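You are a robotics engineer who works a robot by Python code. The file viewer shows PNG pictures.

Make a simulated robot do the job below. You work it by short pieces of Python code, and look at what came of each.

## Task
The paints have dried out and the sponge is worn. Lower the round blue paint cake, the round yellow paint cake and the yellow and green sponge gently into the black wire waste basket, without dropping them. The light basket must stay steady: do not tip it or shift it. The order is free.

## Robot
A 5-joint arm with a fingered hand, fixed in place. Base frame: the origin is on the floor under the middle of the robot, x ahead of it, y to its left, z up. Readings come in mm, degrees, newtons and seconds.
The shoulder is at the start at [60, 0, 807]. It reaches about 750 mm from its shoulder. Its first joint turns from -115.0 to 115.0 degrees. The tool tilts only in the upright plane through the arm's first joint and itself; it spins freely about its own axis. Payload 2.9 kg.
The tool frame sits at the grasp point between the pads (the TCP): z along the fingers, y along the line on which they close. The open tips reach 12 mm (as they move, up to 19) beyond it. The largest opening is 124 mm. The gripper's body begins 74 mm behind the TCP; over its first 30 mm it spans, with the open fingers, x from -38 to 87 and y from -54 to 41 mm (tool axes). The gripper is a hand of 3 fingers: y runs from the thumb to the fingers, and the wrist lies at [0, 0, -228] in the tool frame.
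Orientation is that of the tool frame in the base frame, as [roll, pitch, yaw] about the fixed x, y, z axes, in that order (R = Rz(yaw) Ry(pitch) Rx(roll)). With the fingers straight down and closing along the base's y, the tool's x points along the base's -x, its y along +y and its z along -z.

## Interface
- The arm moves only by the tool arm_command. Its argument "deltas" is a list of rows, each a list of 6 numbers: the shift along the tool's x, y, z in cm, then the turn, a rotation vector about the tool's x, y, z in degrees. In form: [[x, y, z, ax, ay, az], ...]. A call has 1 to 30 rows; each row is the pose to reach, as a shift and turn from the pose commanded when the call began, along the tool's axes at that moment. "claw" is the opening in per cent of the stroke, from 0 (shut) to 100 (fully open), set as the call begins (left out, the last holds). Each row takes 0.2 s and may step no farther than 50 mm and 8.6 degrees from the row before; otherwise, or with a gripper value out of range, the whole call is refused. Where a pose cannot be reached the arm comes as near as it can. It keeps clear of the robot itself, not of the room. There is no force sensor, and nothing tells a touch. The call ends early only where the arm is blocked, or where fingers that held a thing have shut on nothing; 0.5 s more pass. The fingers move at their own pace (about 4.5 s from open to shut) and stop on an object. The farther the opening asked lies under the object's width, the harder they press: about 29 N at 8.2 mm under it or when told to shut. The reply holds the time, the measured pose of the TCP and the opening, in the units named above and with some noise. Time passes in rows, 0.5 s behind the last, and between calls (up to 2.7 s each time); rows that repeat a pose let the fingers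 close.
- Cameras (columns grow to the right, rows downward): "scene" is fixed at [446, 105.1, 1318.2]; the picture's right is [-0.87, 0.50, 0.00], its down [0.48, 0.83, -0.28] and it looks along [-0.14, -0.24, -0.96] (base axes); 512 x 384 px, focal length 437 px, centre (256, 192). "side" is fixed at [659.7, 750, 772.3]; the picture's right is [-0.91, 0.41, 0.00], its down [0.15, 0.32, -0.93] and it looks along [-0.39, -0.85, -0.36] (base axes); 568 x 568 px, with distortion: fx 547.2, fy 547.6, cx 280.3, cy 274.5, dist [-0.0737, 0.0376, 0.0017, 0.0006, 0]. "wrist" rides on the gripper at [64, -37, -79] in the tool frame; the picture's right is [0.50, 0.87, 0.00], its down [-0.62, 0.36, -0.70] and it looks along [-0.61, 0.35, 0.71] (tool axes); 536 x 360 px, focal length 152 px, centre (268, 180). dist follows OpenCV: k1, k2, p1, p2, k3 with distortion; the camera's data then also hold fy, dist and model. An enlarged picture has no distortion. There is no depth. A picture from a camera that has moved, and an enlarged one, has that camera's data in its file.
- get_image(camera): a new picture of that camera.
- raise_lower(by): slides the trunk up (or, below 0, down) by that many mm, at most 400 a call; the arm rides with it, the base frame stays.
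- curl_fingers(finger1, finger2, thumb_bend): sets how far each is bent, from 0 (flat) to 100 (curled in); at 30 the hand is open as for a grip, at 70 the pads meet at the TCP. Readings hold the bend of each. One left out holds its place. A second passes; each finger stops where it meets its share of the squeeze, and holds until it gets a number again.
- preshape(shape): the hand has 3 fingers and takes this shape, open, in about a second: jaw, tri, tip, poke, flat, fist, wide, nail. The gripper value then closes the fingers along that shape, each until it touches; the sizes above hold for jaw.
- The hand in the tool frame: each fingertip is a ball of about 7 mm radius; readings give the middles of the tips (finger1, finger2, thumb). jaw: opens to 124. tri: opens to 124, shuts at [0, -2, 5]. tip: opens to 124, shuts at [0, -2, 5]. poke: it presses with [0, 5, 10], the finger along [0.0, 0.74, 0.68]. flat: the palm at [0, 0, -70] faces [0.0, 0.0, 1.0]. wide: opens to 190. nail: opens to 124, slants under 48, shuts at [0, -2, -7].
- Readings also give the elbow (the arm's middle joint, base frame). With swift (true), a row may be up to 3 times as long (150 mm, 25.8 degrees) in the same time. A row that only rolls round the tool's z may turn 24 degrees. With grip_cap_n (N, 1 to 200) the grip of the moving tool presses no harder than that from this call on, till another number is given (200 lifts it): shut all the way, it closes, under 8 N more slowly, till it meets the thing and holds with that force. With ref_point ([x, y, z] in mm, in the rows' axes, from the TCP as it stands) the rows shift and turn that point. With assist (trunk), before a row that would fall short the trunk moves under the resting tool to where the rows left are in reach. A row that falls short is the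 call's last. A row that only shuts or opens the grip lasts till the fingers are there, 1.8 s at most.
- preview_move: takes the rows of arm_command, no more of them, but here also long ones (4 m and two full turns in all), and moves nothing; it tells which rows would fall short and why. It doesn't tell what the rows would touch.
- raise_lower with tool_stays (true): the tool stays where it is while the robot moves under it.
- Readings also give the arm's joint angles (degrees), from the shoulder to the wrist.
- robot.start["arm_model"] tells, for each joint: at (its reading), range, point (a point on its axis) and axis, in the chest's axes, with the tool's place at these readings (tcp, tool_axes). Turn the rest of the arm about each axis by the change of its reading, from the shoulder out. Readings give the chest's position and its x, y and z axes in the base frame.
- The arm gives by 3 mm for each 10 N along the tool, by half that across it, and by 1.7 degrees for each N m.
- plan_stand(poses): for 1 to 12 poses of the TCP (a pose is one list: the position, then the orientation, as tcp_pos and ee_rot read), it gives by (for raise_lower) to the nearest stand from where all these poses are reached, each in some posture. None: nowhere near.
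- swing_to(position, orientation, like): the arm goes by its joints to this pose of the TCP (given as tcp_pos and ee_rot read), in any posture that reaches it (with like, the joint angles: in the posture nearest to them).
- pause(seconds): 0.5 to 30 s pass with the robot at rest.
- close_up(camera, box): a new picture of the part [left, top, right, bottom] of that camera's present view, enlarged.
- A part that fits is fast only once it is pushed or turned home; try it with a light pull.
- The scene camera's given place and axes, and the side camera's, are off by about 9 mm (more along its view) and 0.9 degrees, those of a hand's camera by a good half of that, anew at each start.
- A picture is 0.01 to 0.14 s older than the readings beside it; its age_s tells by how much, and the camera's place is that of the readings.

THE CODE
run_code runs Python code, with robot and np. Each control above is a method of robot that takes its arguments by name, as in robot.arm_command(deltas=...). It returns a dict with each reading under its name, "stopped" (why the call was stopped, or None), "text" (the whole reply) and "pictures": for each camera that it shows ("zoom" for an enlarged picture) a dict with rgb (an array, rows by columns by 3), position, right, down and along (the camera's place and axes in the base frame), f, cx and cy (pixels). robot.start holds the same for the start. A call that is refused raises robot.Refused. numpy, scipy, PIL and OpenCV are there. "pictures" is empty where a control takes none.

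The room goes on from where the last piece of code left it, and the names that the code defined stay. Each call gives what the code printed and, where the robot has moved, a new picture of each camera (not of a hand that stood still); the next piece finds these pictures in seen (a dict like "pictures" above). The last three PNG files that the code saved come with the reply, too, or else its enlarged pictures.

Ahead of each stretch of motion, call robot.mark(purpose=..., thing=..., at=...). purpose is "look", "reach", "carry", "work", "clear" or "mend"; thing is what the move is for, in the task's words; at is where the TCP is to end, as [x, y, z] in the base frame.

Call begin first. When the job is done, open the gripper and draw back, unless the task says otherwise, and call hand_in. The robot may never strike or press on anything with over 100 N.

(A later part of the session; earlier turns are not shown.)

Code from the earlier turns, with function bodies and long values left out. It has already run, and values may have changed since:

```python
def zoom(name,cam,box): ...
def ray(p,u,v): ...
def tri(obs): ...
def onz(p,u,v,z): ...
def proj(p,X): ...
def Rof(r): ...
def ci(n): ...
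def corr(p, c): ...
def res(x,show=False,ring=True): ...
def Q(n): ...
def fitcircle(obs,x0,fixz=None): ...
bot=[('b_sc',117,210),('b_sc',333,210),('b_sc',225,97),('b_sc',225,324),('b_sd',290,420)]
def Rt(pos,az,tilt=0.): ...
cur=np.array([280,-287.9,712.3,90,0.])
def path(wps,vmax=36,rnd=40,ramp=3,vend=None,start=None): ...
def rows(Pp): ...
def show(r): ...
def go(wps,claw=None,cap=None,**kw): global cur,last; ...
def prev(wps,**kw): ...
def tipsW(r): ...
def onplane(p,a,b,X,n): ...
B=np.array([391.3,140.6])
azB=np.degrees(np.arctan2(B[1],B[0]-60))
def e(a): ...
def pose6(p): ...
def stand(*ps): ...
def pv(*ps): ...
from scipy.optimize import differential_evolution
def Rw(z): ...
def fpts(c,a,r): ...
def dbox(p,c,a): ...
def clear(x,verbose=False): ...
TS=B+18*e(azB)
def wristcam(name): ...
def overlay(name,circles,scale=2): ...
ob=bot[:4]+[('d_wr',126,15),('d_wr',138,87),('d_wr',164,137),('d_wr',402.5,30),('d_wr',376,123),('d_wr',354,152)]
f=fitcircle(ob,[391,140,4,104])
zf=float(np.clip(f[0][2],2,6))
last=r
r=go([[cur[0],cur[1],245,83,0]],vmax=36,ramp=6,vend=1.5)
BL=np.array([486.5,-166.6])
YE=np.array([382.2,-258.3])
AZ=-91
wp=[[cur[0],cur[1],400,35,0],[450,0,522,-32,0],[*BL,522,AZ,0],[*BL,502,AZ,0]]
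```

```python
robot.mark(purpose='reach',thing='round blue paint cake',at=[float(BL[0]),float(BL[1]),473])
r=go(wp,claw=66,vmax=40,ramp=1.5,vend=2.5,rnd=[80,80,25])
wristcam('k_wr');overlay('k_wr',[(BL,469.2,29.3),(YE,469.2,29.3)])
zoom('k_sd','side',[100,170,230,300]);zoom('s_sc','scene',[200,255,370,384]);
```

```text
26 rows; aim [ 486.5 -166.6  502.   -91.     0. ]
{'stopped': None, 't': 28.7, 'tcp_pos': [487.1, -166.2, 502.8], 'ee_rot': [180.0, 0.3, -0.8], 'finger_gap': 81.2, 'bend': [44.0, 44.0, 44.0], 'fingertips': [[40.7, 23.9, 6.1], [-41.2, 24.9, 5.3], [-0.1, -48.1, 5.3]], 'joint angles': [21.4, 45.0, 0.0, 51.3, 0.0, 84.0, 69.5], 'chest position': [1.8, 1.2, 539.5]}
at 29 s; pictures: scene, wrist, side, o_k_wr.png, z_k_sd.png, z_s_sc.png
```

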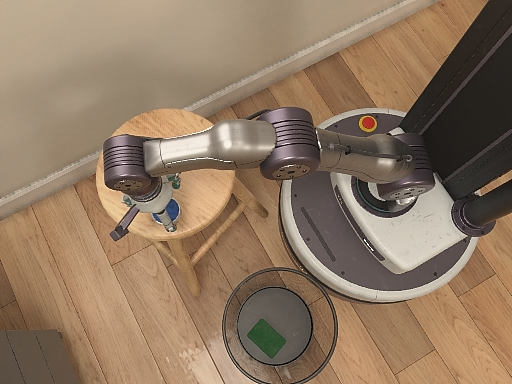

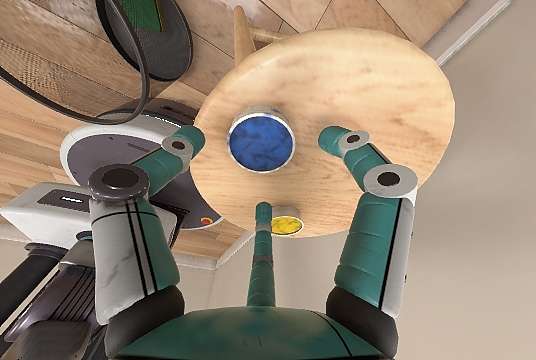

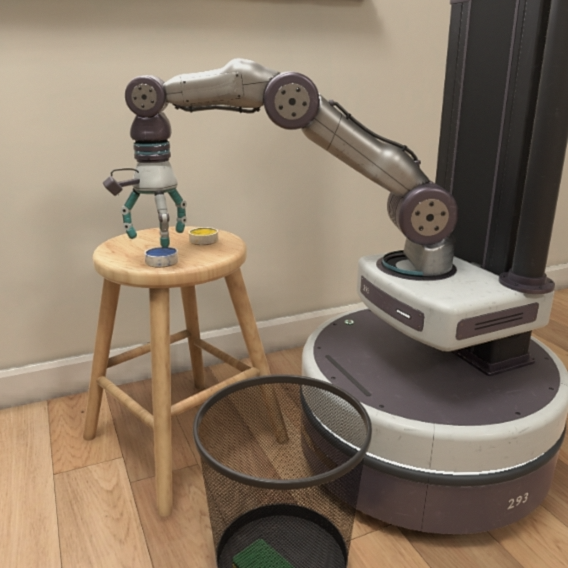

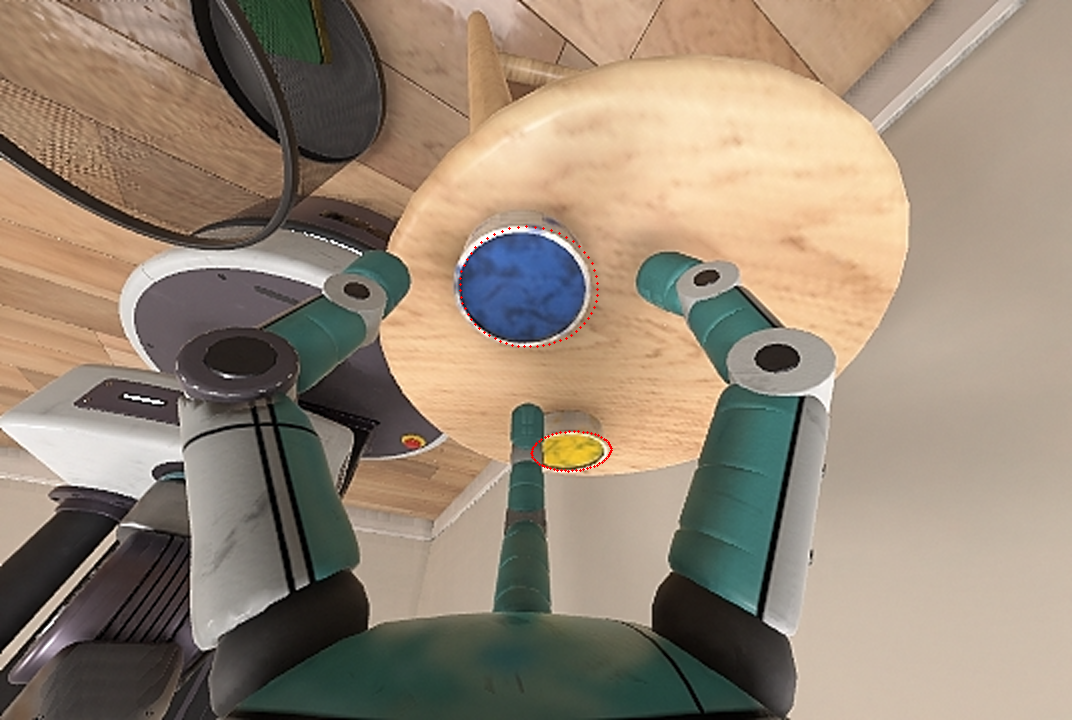

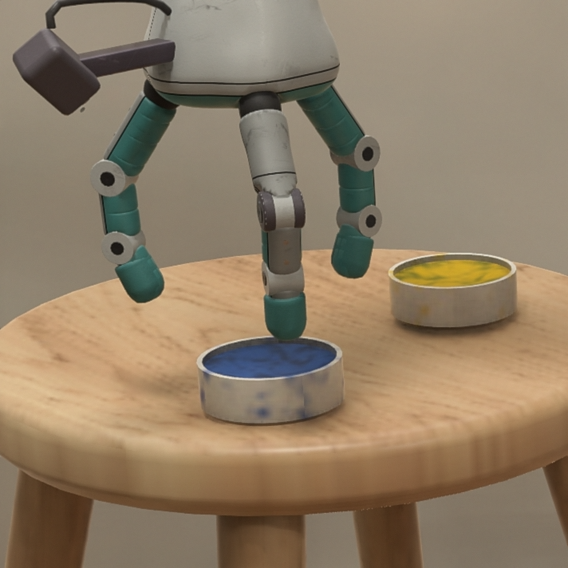

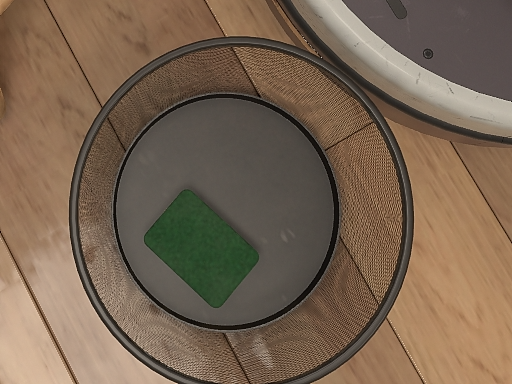

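```python
tc=np.array(last['tcp_pos']);Rm=Rof(last['ee_rot'])
n=np.r_[e(-31+90),0]
for nm,a,b in (('mid c',108,179),('mid out',89,179),('dist c',119,248),('dist out',102,248)):
    X=onplane(Q('k_sd'),a,b,tc+8*n,n);L=Rm.T@(X-tc);print(nm,(L[:2]@[.866,.5]).round(1),L[2].round(1))
for nm,a,b in (('tip low',148,303),('tip in',164,285)):
    X=onplane(Q('k_sd'),a,b,tc,n);L=Rm.T@(X-tc);print(nm,(L[:2]@[.866,.5]).round(1),L[2].round(1))
print(proj(Q('k_sd'),tipsW(last)))
S4=np.array([onz(Q('s_sc'),a,b,35) for a,b in ((186,186),(262,257),(219,311),(141,240))])
def loc(p): p=np.atleast_2d(p)[:,:2]-B;return np.stack([p@e(azB),p@e(azB+90)],1)
L4=loc(S4);print(L4.round(1));sc_=L4.mean(0);dv=L4[1]-L4[0]+L4[2]-L4[3];sa=np.degrees(np.arctan2(dv[1],dv[0]))-90;print(sc_,sa)
print('ring top',fitcircle([('d_wr',83,10),('d_wr',105,97),('d_wr',442,15),('d_wr',400,130),('e_wr',0,30),('e_wr',529,0),('e_wr',262,232),('b_sd',290,389),('b_sd',113,550),('b_sd',469,550)],[391,140,30,107]))
# wall silhouettes in side view
for a,b in ((74,275),(90,400),(106,510),(508,275),(491,400),(474,510)):
    o,d=ray(Q('b_sd'),a,b);t=((B-o[:2])@d[:2])/(d[:2]@d[:2]);X=o+t*d;print('wall',X[2].round(),np.linalg.norm(X[:2]-B).round(1))
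print('blue',fitcircle([('k_wr',227,143),('k_wr',296,143),('k_wr',262,112.5),('k_wr',262,174)],[486,-166,469,29],469.2))
```

```text
mid c 56.8 -41.4
mid out 64.6 -41.2
dist c 55.3 -13.2
dist out 62.4 -13.0
tip low 49.0 12.0
tip in 41.4 4.2
[[150.93880825 289.00220141]
 [349.52001377 263.20907613]
 [288.80065796 324.20981342]]
[[  7.4 -42.3]
 [ 15.   52.3]
 [ 77.   48.7]
 [ 71.5 -46.4]]
[42.75935709  3.08477789] -3.963318682934826
ring top (array([390.7, 138.7,  29.4, 109.2]), array([-0.7,  2.3, -0.4, -0.2,  4. , -0.1, -0.1, -5.1, -1.5,  1.8, -0. ]))
wall 231.0 120.0
wall 142.0 115.5
wall 56.0 110.1
wall 233.0 122.4
wall 143.0 117.6
wall 58.0 111.8
blue (array([ 485.1, -164.8,  469. ,   29.7]), array([-0.3, -0.4,  0.4,  0.3,  0. ]))
at 29 s; pictures: none, as the robot has not moved
```

```python
def clear2(x,verbose=False,first=None):
    out={};C=[x[0:2],x[3:5]];A=[x[2],x[5]]
    if first is not None: C[0]=first
    for i in ((0,1) if first is None else (1,)):
        c,a=C[i],A[i]
        out[f'cam{i}']=112-max(np.linalg.norm(c+100*e(a)+s_*12*e(a+90)) for s_ in(-1,1))
        out[f'sp{i}']=dbox(c,sc_,sa)-29.3+3
        for j,fa in enumerate((60,-60,180)):
            d=e(a+fa);n=e(a+fa+90);tip=c+40*d
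            dk=[c+57*d+s_*8*n for s_ in(-1,1)];mk=[c+65*d+s_*9*n for s_ in(-1,1)]
            out[f'fw{i}{j}']=min(105-max(np.linalg.norm(k) for k in dk),109-max(np.linalg.norm(k) for k in mk))
            out[f'fs{i}{j}']=min([dbox(k,sc_,sa) for k in dk]+[dbox(tip,sc_,sa)-8])+3
            if i==1: out[f'fc{j}']=np.linalg.norm(c+43*d-C[0])-29.3-8+3
    out['cc']=np.linalg.norm(C[0]-C[1])-58.6+3
    if verbose: print({k:round(float(v),1) for k,v in out.items()})
    return np.log(np.exp(-np.array(list(out.values()))).sum())
for b in ([(-70,0),(-70,0),(-60,60),(-70,20),(0,70),(-60,60)],[(-70,0),(0,70),(-60,60),(-70,20),(-70,0),(-60,60)]):
    o=differential_evolution(clear2,b,seed=0,maxiter=150,popsize=14,tol=1e-4)
    print(o.x.round(1),o.fun);clear2(o.x,True)
```

```text
[-26.  -36.4   3.  -20.7  40.1 -10.2] -4.827886731867345
{'cam0': 25.9, 'sp0': 7.8, 'fw00': 83.0, 'fs00': 7.2, 'fw01': 13.2, 'fs01': 28.3, 'fw02': 6.3, 'fs02': 69.1, 'cam1': 25.1, 'sp1': 7.5, 'fw10': 12.4, 'fs10': 18.6, 'fc0': 79.9, 'fw11': 83.8, 'fs11': 6.5, 'fc1': 6.8, 'fw12': 6.3, 'fs12': 68.6, 'fc2': 57.5, 'cc': 21.0}
[-21.1  39.2 -10.6 -25.6 -37.3   2.8] -4.840735261428537
{'cam0': 26.2, 'sp0': 7.9, 'fw00': 13.5, 'fs00': 17.8, 'fw01': 82.7, 'fs01': 7.2, 'fw02': 6.3, 'fs02': 69.0, 'cam1': 24.9, 'sp1': 7.5, 'fw10': 84.1, 'fs10': 6.5, 'fc0': 6.9, 'fw11': 12.2, 'fs11': 29.0, 'fc1': 79.9, 'fw12': 6.3, 'fs12': 68.8, 'fc2': 57.4, 'cc': 21.0}
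at 29 s; pictures: none, as the robot has not moved
```

```python
GB=np.array([485.2,-165.6])
r=go([[*GB,466.5,AZ,0]],vmax=15,ramp=1.5)
def hold(n,claw=None,cap=None):
    global last
    a=dict(deltas=[[0]*6]*n)
    if claw is not None:a['claw']=claw
    if cap is not None:a['grip_cap_n']=cap
    last=robot.arm_command(**a);show(last);return last
r=hold(1,claw=38,cap=10)
zoom('k_sd','side',[115,200,210,295]);zoom('k2_wr','wrist',[150,90,386,260]);
```

```text
4 rows; aim [ 485.2 -165.6  466.5  -91.     0. ]
{'stopped': None, 't': 29.9, 'tcp_pos': [485.7, -166.9, 467.2], 'ee_rot': [180.0, 0.3, -0.8], 'finger_gap': 81.2, 'bend': [44.0, 44.0, 44.0], 'fingertips': [[40.7, 23.9, 6.1], [-41.2, 24.9, 5.3], [-0.1, -48.1, 5.3]], 'joint angles': [21.3, 44.9, 0.0, 60.6, 0.0, 74.8, 69.4], 'chest position': [1.8, 1.2, 539.5]}
{'stopped': None, 't': 31.0, 'tcp_pos': [485.8, -166.9, 467.3], 'ee_rot': [179.9, 0.2, -0.8], 'finger_gap': 53.7, 'bend': [54.0, 53.0, 52.0], 'fingertips': [[28.5, 16.3, 4.1], [-29.0, 16.2, 4.2], [1.2, -33.0, 4.6]], 'joint angles': [21.3, 44.8, 0.0, 60.6, 0.0, 74.7, 69.4], 'chest position': [1.8, 1.2, 539.5]}
at 31 s; pictures: scene, wrist, side, z_k_sd.png, z_k2_wr.png
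```

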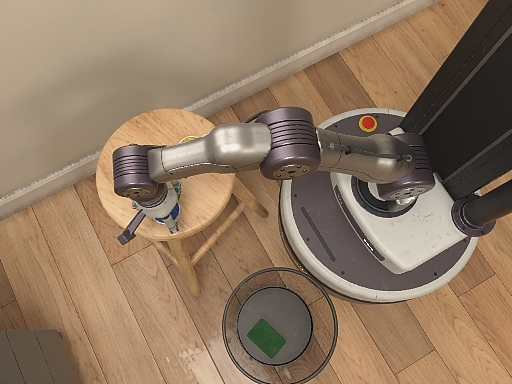

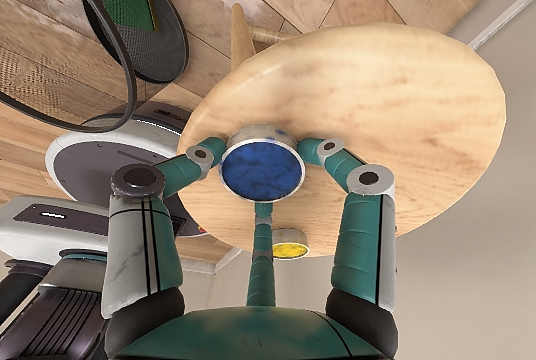

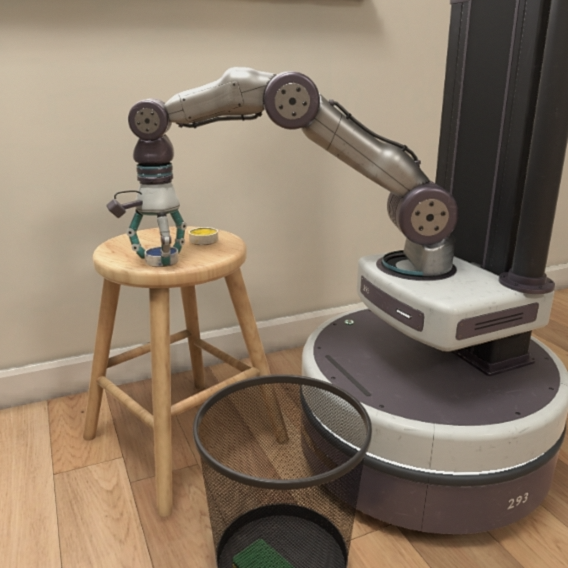

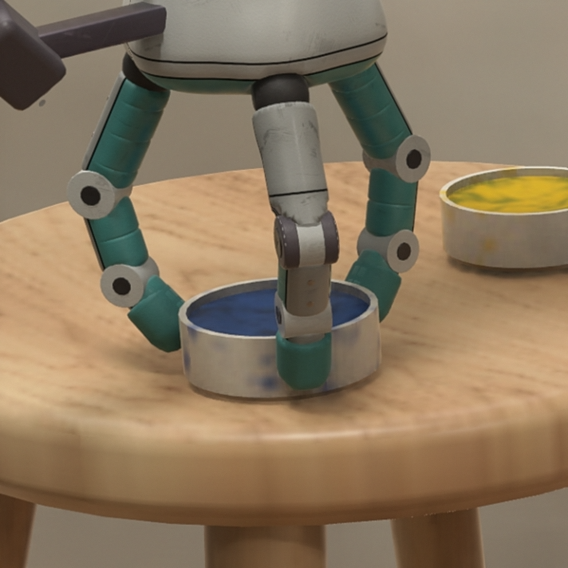

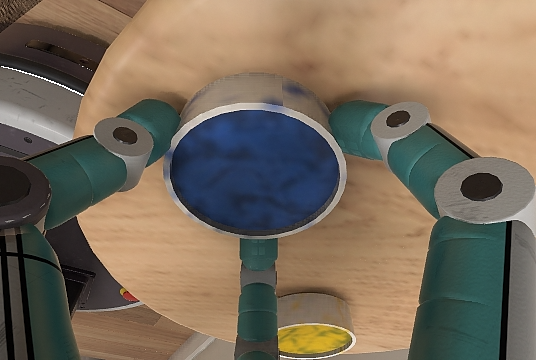

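```python
def wor(l): return B+l[0]*e(azB)+l[1]*e(azB+90)
T1=wor([-25.5,-36.2]);print(T1)
robot.mark(purpose='carry',thing='round blue paint cake',at=[float(T1[0]),float(T1[1]),21])
r=go([[*GB,490,AZ,0],[GB[0]-4,GB[1]+12,505,AZ,0]],vmax=16,ramp=2,vend=1,rnd=14)
zoom('k_sd','side',[115,180,210,275]);zoom('k2_wr','wrist',[150,90,386,260]);
```

```text
[381.96843712  97.31476078]
5 rows; aim [ 481.2 -153.6  505.   -91.     0. ]
{'stopped': None, 't': 32.4, 'tcp_pos': [481.5, -154.6, 505.5], 'ee_rot': [179.9, 0.2, -0.8], 'finger_gap': 53.7, 'bend': [54.0, 53.0, 52.0], 'fingertips': [[28.5, 16.3, 4.1], [-29.0, 16.2, 4.2], [1.2, -33.0, 4.6]], 'joint angles': [20.0, 41.9, 0.0, 56.7, 0.0, 81.6, 70.8], 'chest position': [1.8, 1.3, 539.5]}
at 32 s; pictures: scene, wrist, side, z_k_sd.png, z_k2_wr.png
```

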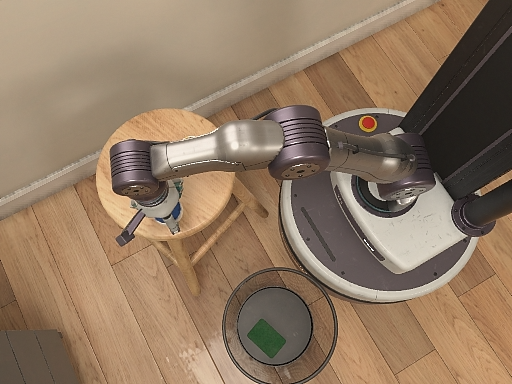

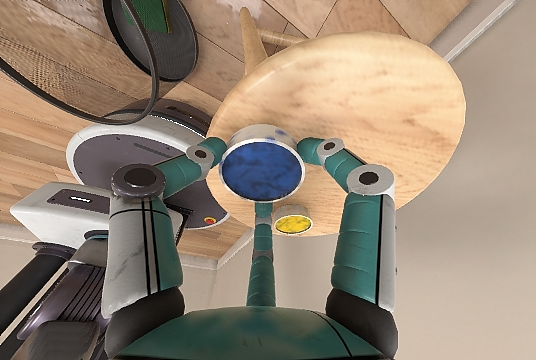

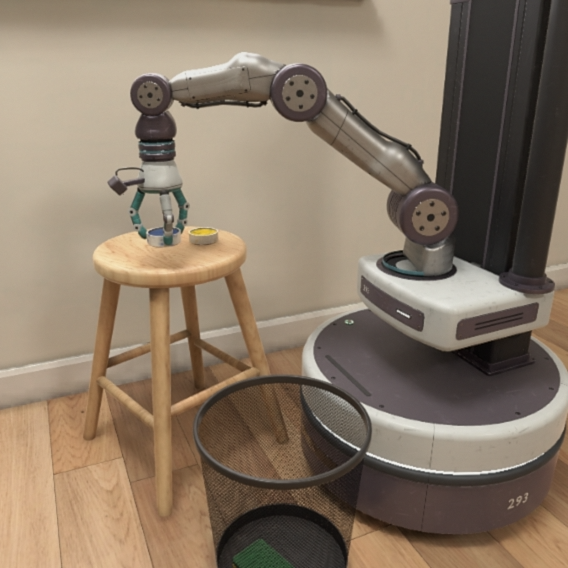

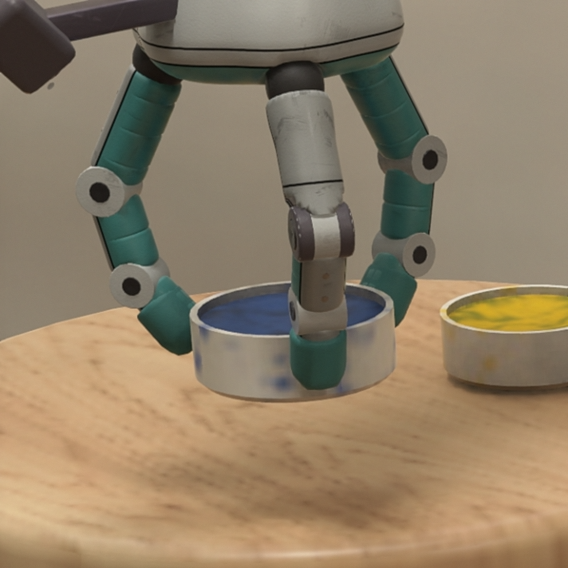

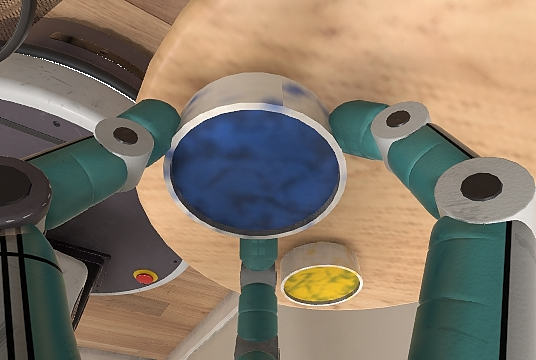

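```python
A1=-94
M1=wor([-18,-22])
wp=[[*M1,505,A1,0],[*M1,250,A1,0],[*T1,62,A1,0]]
kw=dict(vmax=38,ramp=2,vend=5,rnd=[120,60])
prev(wp,**kw)
r=go(wp,**kw)
wristcam('m_wr');overlay('m_wr',[(B,4.5,104.3),(T1,4.5,29.3)])
zoom('m_sd','side',[175,360,385,568]);zoom('m_sc','scene',[200,255,370,384]);
```

```text
22 every row is in reach
fingertips at the last pose, as now bent (base frame): [[409.0, 80.0, 58.0], [352.0, 84.0, 58.0], [385.0, 130.0, 57.0]]
22 rows; aim [382.   97.3  62.  -94.    0. ]
{'stopped': None, 't': 37.3, 'tcp_pos': [382.6, 97.4, 62.2], 'ee_rot': [179.9, 0.0, -3.9], 'finger_gap': 53.6, 'bend': [54.0, 53.0, 52.0], 'fingertips': [[28.5, 16.3, 4.1], [-29.0, 16.2, 4.2], [1.2, -33.0, 4.6]], 'joint angles': [-16.8, 88.1, 0.0, 89.6, 0.0, 2.3, 110.7], 'chest position': [0.6, 1.4, 539.2]}
at 37 s; pictures: scene, wrist, side, o_m_wr.png, z_m_sd.png, z_m_sc.png
```

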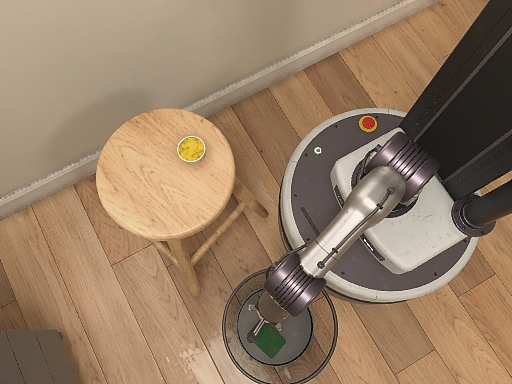

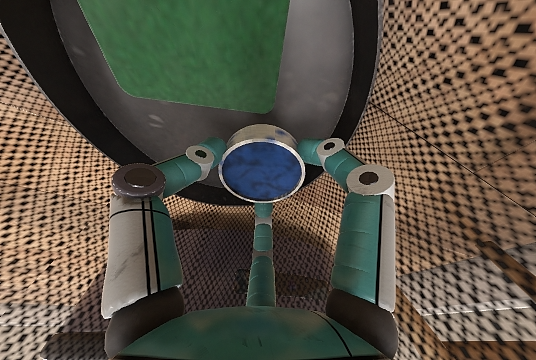

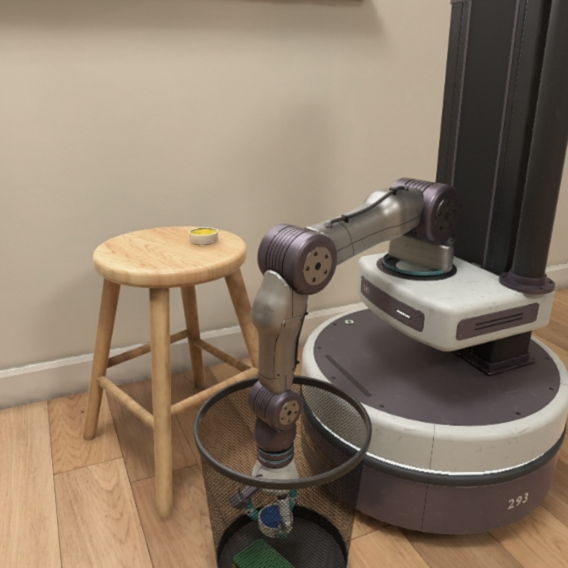

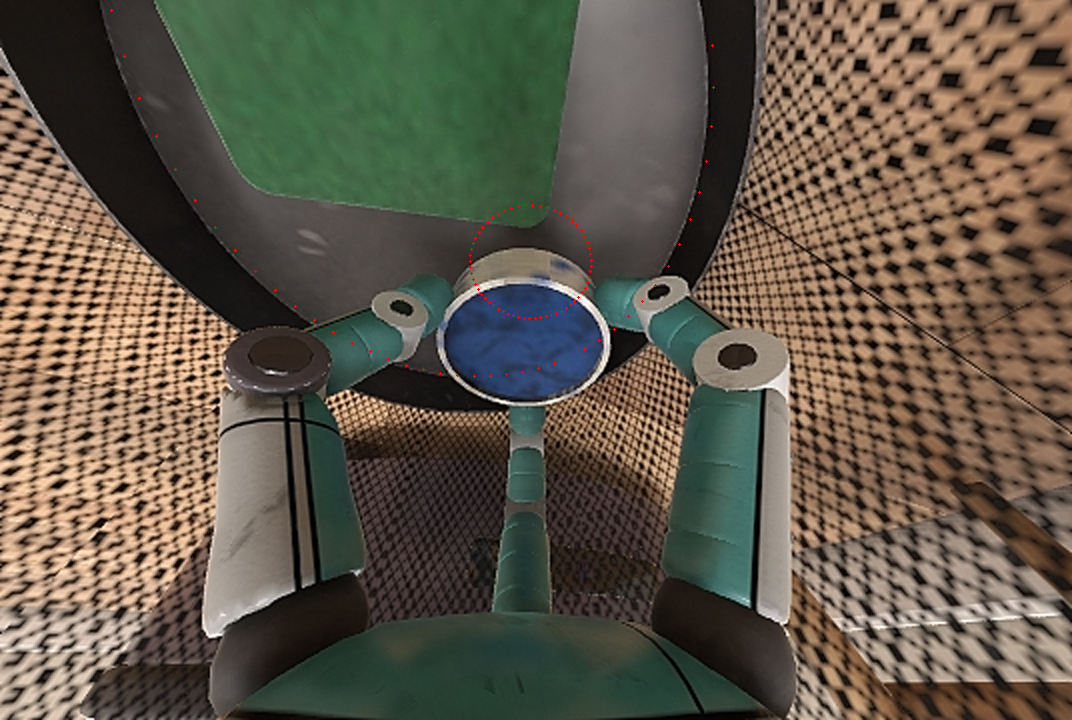

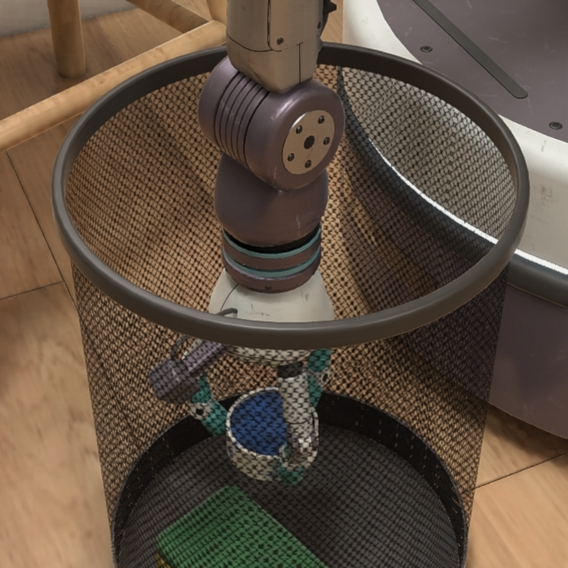

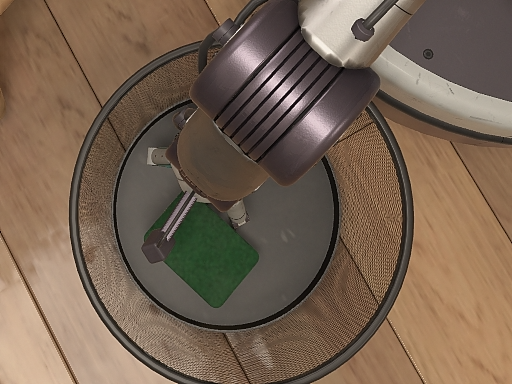

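```python
print(tri([(Q('d_wr'),337.5,94),(Q('e_wr'),355,112),(Q('m_wr'),156.5,124.5)]),tri([(Q('d_wr'),344,86.5),(Q('e_wr'),363,102),(Q('m_wr'),154,117.5)]))
print('sponge edge',loc(np.array([onz(Q('m_wr'),a,b,35) for a,b in ((140,97.5),(200,106),(262,113.5))])).round(1))
mo=[('m_wr',51,0),('m_wr',85,87),('m_wr',142,151),('m_wr',354,45),('m_wr',346,105)]
print(fitcircle(mo,[391,140,4,104],4),fitcircle(mo+ob,[391,140,4,104]))
print('tips',loc(tipsW(last)).round(1),loc(np.array(last['tcp_pos'])))
print('cake',loc(fitcircle([('m_wr',218.5,170),('m_wr',305.5,170),('m_wr',262,139),('m_wr',262,203)],[382,97,64,29],last['tcp_pos'][2]+1.9)[0]))
```

```text
(array([353.4, 186. ,  11.9]), [1.0, 1.8, 2.5]) (array([348. , 195.8,  -4.2]), [1.6, 1.1, 2.5])
sponge edge [[ 12.   45.2]
 [  8.9   8.3]
 [  6.3 -32.8]]
(array([389.3, 141.8,   4. , 105.5]), array([-0.2,  0.6, -0.4, -0.4,  0.4,  0. ])) (array([391. , 140.3,   6.9, 103.6]), array([ 0.6,  1.5,  0.4, -1.8, -1.1,  0.6, -0.2,  0.2,  1.2,  0.9,  0.2,
        0.7, -0.6, -1.5, -1.4,  0. ]))
tips [[ -6.8 -63.8]
 [-58.1 -37.7]
 [ -8.9  -7.5]] [[-24.88532542 -36.36826335]]
cake [[-26.33572808 -34.66640198]]
at 37 s; pictures: none, as the robot has not moved
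```

```python
print(tri([(Q('d_wr'),337.5,94),(Q('e_wr'),355,112),(Q('m_wr'),154,117.5)]),tri([(Q('d_wr'),344,86.5),(Q('e_wr'),363,102),(Q('m_wr'),156.5,124.5)]))
T1=wor([-26.3,-36.4])
zoom('n0_wr','wrist',[150,90,386,260]);
r=go([[*T1,20.2,A1,0]],vmax=11,ramp=1.5,vend=3.5)
wristcam('n_wr');zoom('n_sd','side',[205,465,345,568]);zoom('n2_wr','wrist',[150,90,386,260]);
```

```text
(array([354.2, 190.7,   4.4]), [1.9, 1.6, 3.2]) (array([347.6, 190.4,   4.4]), [0.7, 1.3, 1.8])
7 rows; aim [381.3  96.8  20.2 -94.    0. ]
{'stopped': None, 't': 39.2, 'tcp_pos': [382.7, 95.7, 22.1], 'ee_rot': [179.9, 0.0, -3.9], 'finger_gap': 53.6, 'bend': [54.0, 53.0, 52.0], 'fingertips': [[28.5, 16.3, 4.1], [-29.0, 16.2, 4.2], [1.2, -33.0, 4.6]], 'joint angles': [-16.7, 96.4, 0.0, 79.9, 0.0, 3.7, 110.6], 'chest position': [0.6, 1.3, 539.2]}
at 39 s; pictures: scene, wrist, side, z_n0_wr.png, z_n_sd.png, z_n2_wr.png
```

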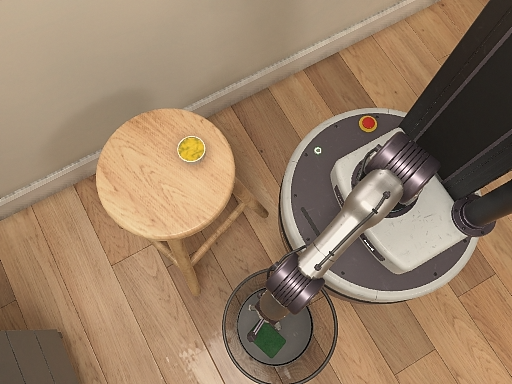

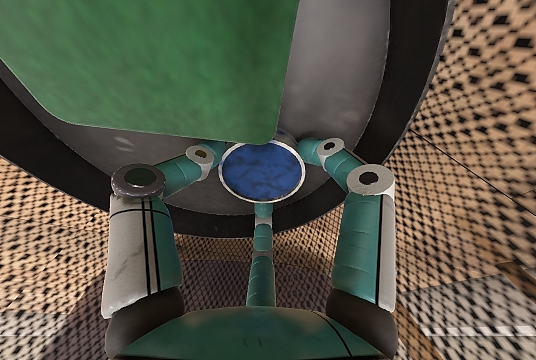

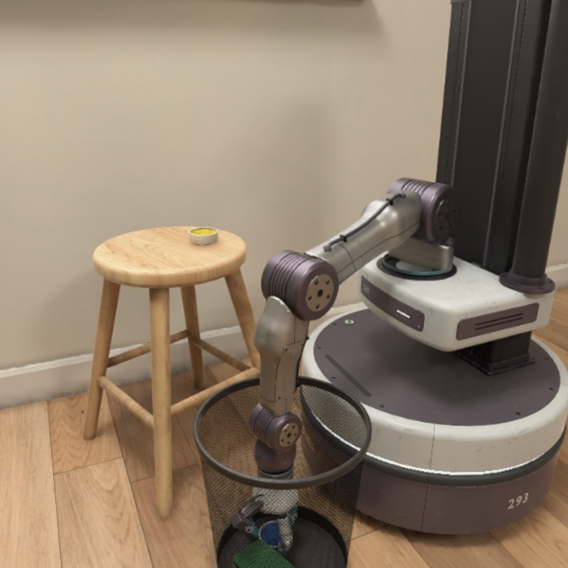

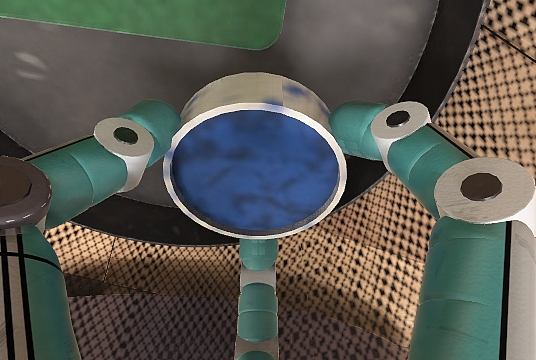

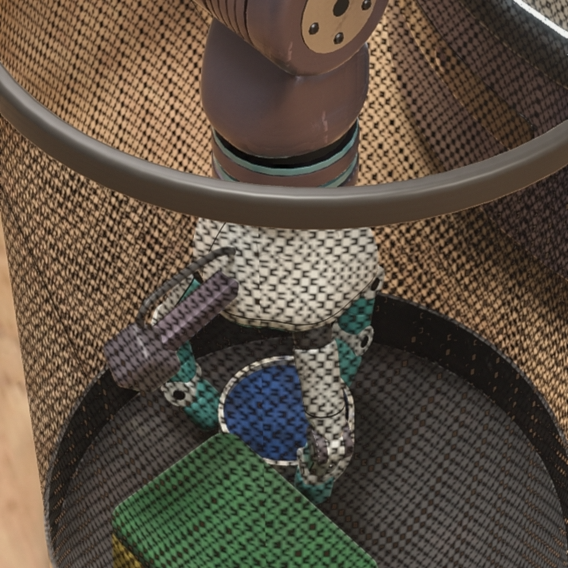

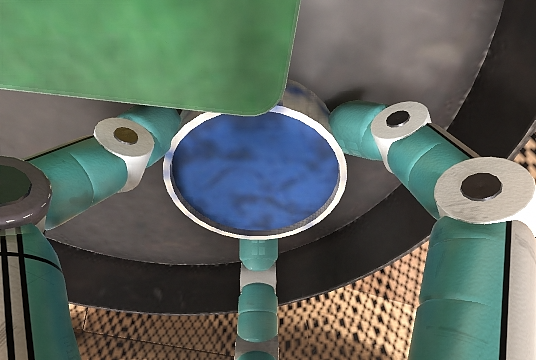

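```python
robot.mark(purpose='clear',thing='round blue paint cake',at=[float(M1[0]),float(M1[1]),245])
r=hold(1,claw=55)
zoom('n2_wr','wrist',[150,90,386,260])
if r['finger_gap']>64:
    r=go([[*T1,62,A1,0],[*M1,245,A1,0]],vmax=36,ramp=6,vend=1.5,rnd=20)
    zoom('p_wr','wrist',[180,0,356,150]);zoom('p_sd','side',[175,360,385,568])
```

```text
{'stopped': None, 't': 40.4, 'tcp_pos': [382.7, 95.7, 21.6], 'ee_rot': [179.9, 0.0, -3.9], 'finger_gap': 68.1, 'bend': [48.0, 48.0, 47.0], 'fingertips': [[36.2, 21.1, 4.3], [-34.8, 20.4, 4.2], [-0.6, -41.5, 4.8]], 'joint angles': [-16.7, 96.5, 0.0, 79.7, 0.0, 3.7, 110.6], 'chest position': [0.6, 1.4, 539.2]}
10 rows; aim [383.3 113.3 245.  -94.    0. ]
{'stopped': None, 't': 43.0, 'tcp_pos': [383.8, 113.8, 246.5], 'ee_rot': [179.9, -0.1, -3.9], 'finger_gap': 68.0, 'bend': [48.0, 48.0, 47.0], 'fingertips': [[35.3, 19.4, 4.6], [-34.8, 20.4, 4.2], [-0.6, -41.5, 4.8]], 'joint angles': [-19.2, 53.7, 0.0, 112.4, 0.0, 13.8, 113.2], 'chest position': [0.5, 1.4, 539.2]}
at 43 s; pictures: scene, wrist, side, z_n2_wr.png, z_p_wr.png, z_p_sd.png
```

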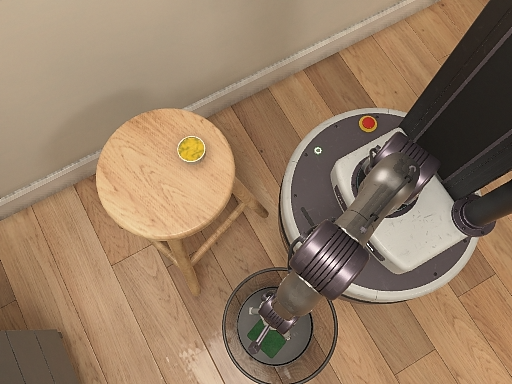

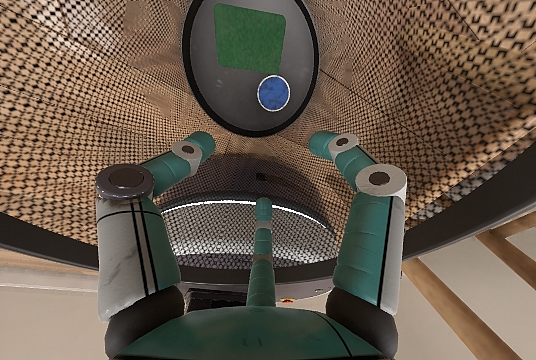

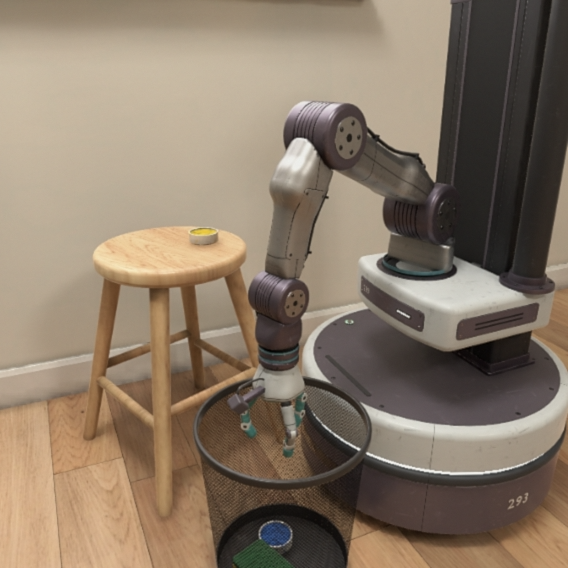

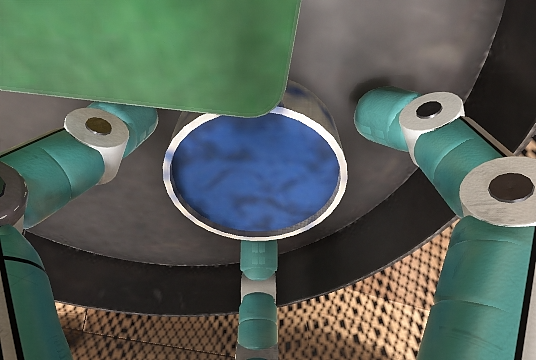

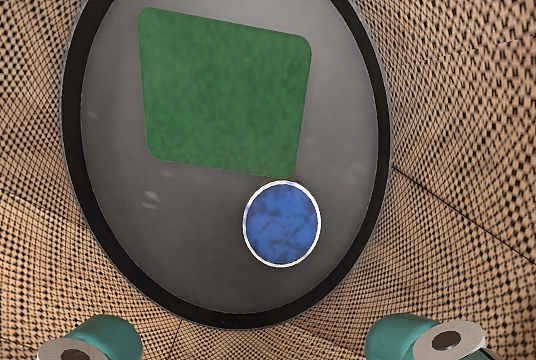

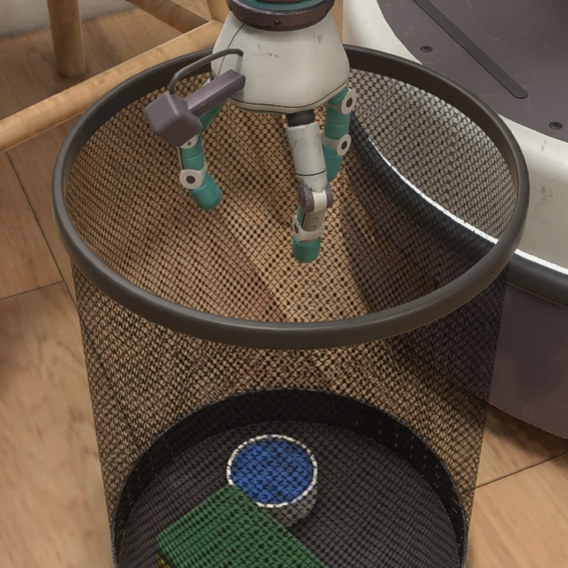

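```python
GY=np.array([381.5,-257.5]);A2=-107
robot.mark(purpose='reach',thing='round yellow paint cake',at=[float(GY[0]),float(GY[1]),467])
wp=[[*M1,520,-97,0],[*GY,530,A2,0],[*GY,466.5,A2,0]]
kw=dict(vmax=40,ramp=1.5,vend=5,rnd=[150,38])
prev(wp,**kw)
r=go(wp,claw=66,**kw)
wristcam('y_wr');zoom('y_sd','side',[155,180,250,275]);zoom('y2_wr','wrist',[150,90,386,260]);zoom('s_sc','scene',[200,255,370,384]);
```

```text
20 every row is in reach
fingertips at the last pose, as now bent (base frame): [[410.0, -287.0, 462.0], [343.0, -266.0, 463.0], [394.0, -218.0, 462.0]]
20 rows; aim [ 381.5 -257.5  466.5 -107.     0. ]
{'stopped': None, 't': 47.2, 'tcp_pos': [382.5, -257.0, 467.3], 'ee_rot': [179.9, 0.0, -17.0], 'finger_gap': 80.4, 'bend': [44.0, 44.0, 45.0], 'fingertips': [[40.6, 24.1, 5.3], [-41.3, 23.5, 5.0], [0.1, -48.3, 4.8]], 'joint angles': [38.6, 34.6, 0.0, 80.7, 0.0, 64.7, 68.4], 'chest position': [-0.2, -0.7, 539.1]}
at 47 s; pictures: scene, wrist, side, z_y_sd.png, z_y2_wr.png, z_s_sc.png
```

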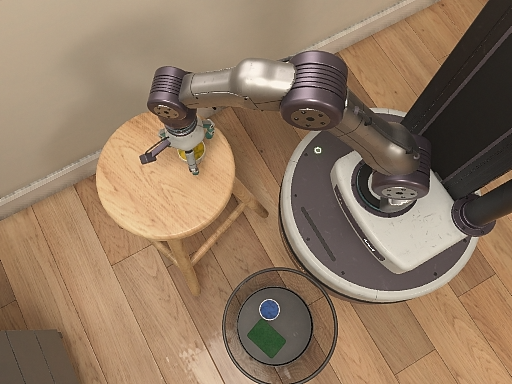

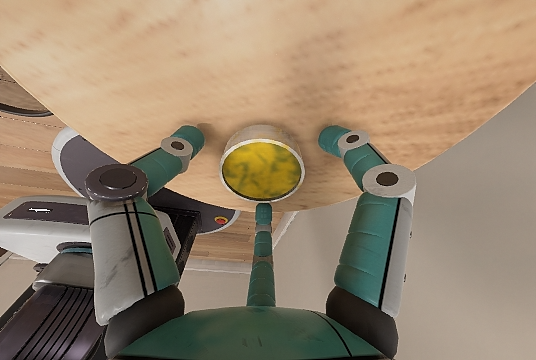

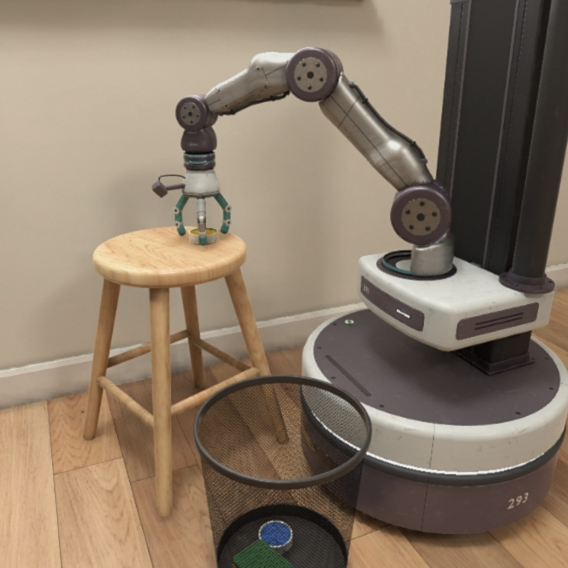

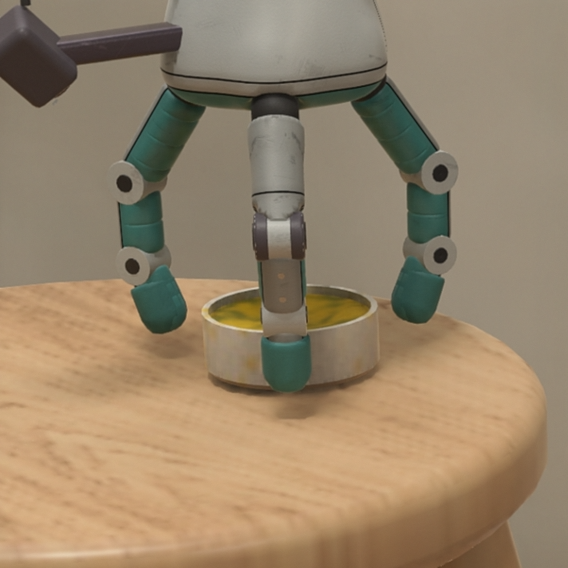

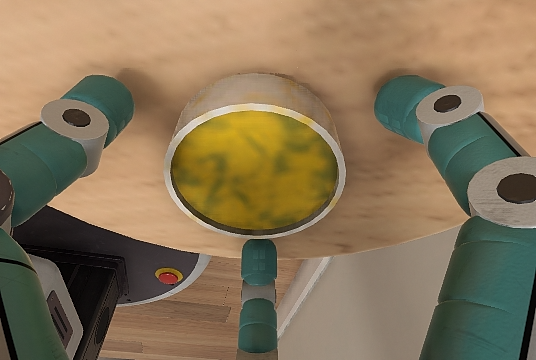

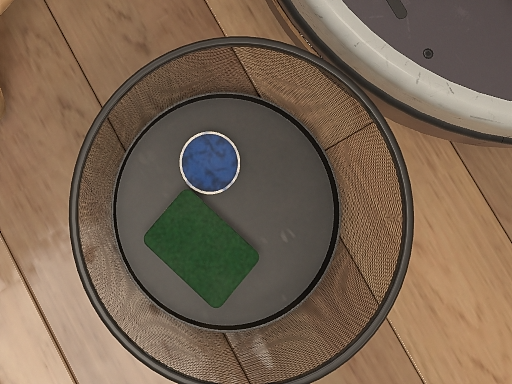

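```python
bl=loc(onz(Q('s_sc'),209.5,162.5,23.5))[0];print(bl)
o=differential_evolution(lambda x:clear2(np.r_[0,0,0,x],first=bl),[(-70,20),(0,70),(-60,60)],seed=0,tol=1e-4)
print(o.x.round(1));clear2(np.r_[0,0,0,o.x],True,first=bl)
T2=wor(o.x[:2]);A3=o.x[2]+azB-120
r=hold(1,claw=38,cap=10)
if 50<r['finger_gap']<59:
    robot.mark(purpose='carry',thing='round yellow paint cake',at=[float(T2[0]),float(T2[1]),21])
    r=go([[*GY,490,A2,0],[GY[0]-1,GY[1]+12,505,A2,0]],vmax=16,ramp=2,vend=1,rnd=14)
zoom('y_sd','side',[155,170,250,265]);zoom('y2_wr','wrist',[150,90,386,260]);
```

```text
[-23.68657615 -37.39777194]
[-20.6  40.2 -10.2]
{'cam1': 25.0, 'sp1': 7.5, 'fw10': 12.3, 'fs10': 18.7, 'fc0': 80.4, 'fw11': 84.0, 'fs11': 6.5, 'fc1': 6.8, 'fw12': 6.2, 'fs12': 68.6, 'fc2': 59.5, 'cc': 22.0}
{'stopped': None, 't': 48.3, 'tcp_pos': [382.5, -256.9, 467.4], 'ee_rot': [179.9, 0.0, -17.0], 'finger_gap': 54.2, 'bend': [53.0, 53.0, 52.0], 'fingertips': [[28.8, 16.3, 4.2], [-28.2, 15.8, 3.9], [0.0, -32.9, 4.6]], 'joint angles': [38.6, 34.5, 0.0, 80.7, 0.0, 64.7, 68.4], 'chest position': [-0.2, -0.7, 539.1]}
5 rows; aim [ 380.5 -245.5  505.  -107.     0. ]
{'stopped': None, 't': 49.9, 'tcp_pos': [379.9, -245.5, 507.4], 'ee_rot': [179.9, 0.0, -17.0], 'finger_gap': 54.2, 'bend': [53.0, 54.0, 53.0], 'fingertips': [[28.8, 16.3, 4.2], [-28.2, 15.8, 3.9], [0.0, -32.9, 4.6]], 'joint angles': [37.4, 30.7, 0.0, 77.7, 0.0, 71.5, 69.6], 'chest position': [-0.3, -0.7, 539.1]}
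at 50 s; pictures: scene, wrist, side, z_y_sd.png, z_y2_wr.png
```

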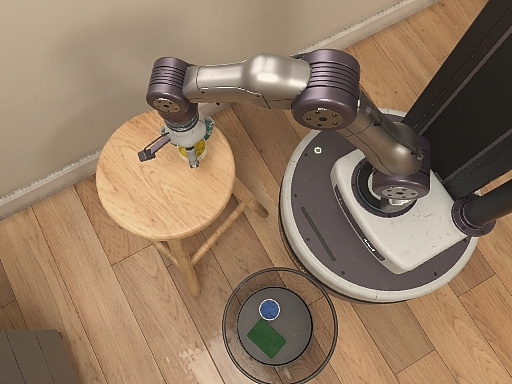

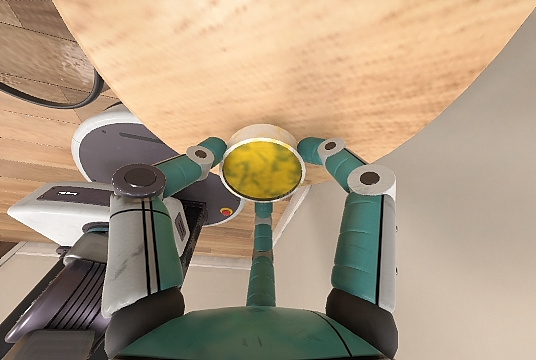

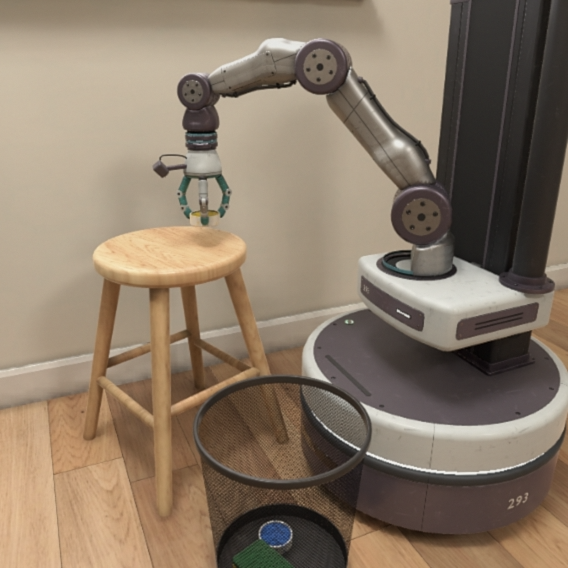

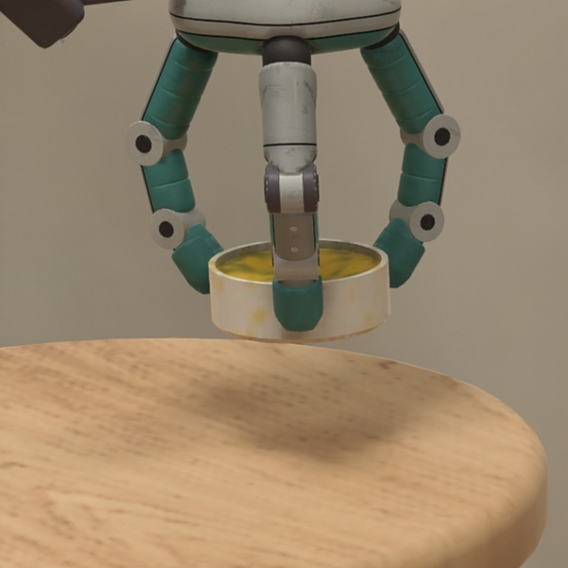

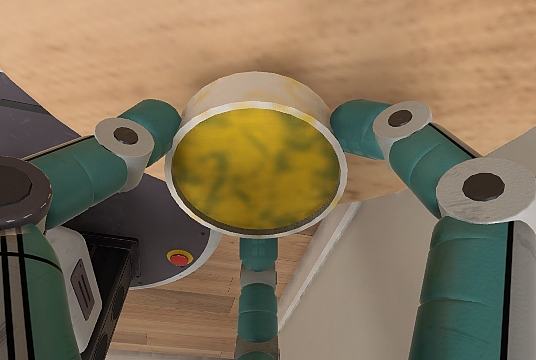

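```python
T2=wor([-21.5,40.2]);M2=wor([-17,18])
wp=[[*M2,505,A2,0],[*M2,250,A2,0],[*T2,62,A2,0]]
kw=dict(vmax=38,ramp=2,vend=5,rnd=[140,60])
prev(wp,**kw)
r=go(wp,**kw)
wristcam('q_wr');overlay('q_wr',[(B,4.5,104.3),(T2,4.5,29.3),(wor(bl),23.5,29.3)])
print('tips',loc(tipsW(last)).round(1),loc(np.array(last['tcp_pos'])))
zoom('q_sd','side',[175,360,385,568]);zoom('q_sc','scene',[200,255,370,384]);
```

```text
25 every row is in reach
fingertips at the last pose, as now bent (base frame): [[378.0, 146.0, 58.0], [325.0, 162.0, 58.0], [366.0, 201.0, 57.0]]
25 rows; aim [ 355.8  169.2   62.  -107.     0. ]
{'stopped': None, 't': 55.3, 'tcp_pos': [356.3, 169.5, 62.3], 'ee_rot': [179.8, 0.0, -17.0], 'finger_gap': 53.3, 'bend': [53.0, 53.0, 53.0], 'fingertips': [[28.4, 16.3, 5.6], [-27.8, 15.7, 5.2], [0.0, -32.9, 4.6]], 'joint angles': [-29.7, 88.3, 0.0, 88.4, 0.0, 3.2, 136.7], 'chest position': [0.3, 1.4, 539.8]}
tips [[ -9.7   9.5]
 [-52.3  46.1]
 [  0.2  65.5]] [[-20.9284769   40.27665396]]
at 55 s; pictures: scene, wrist, side, o_q_wr.png, z_q_sd.png, z_q_sc.png
```

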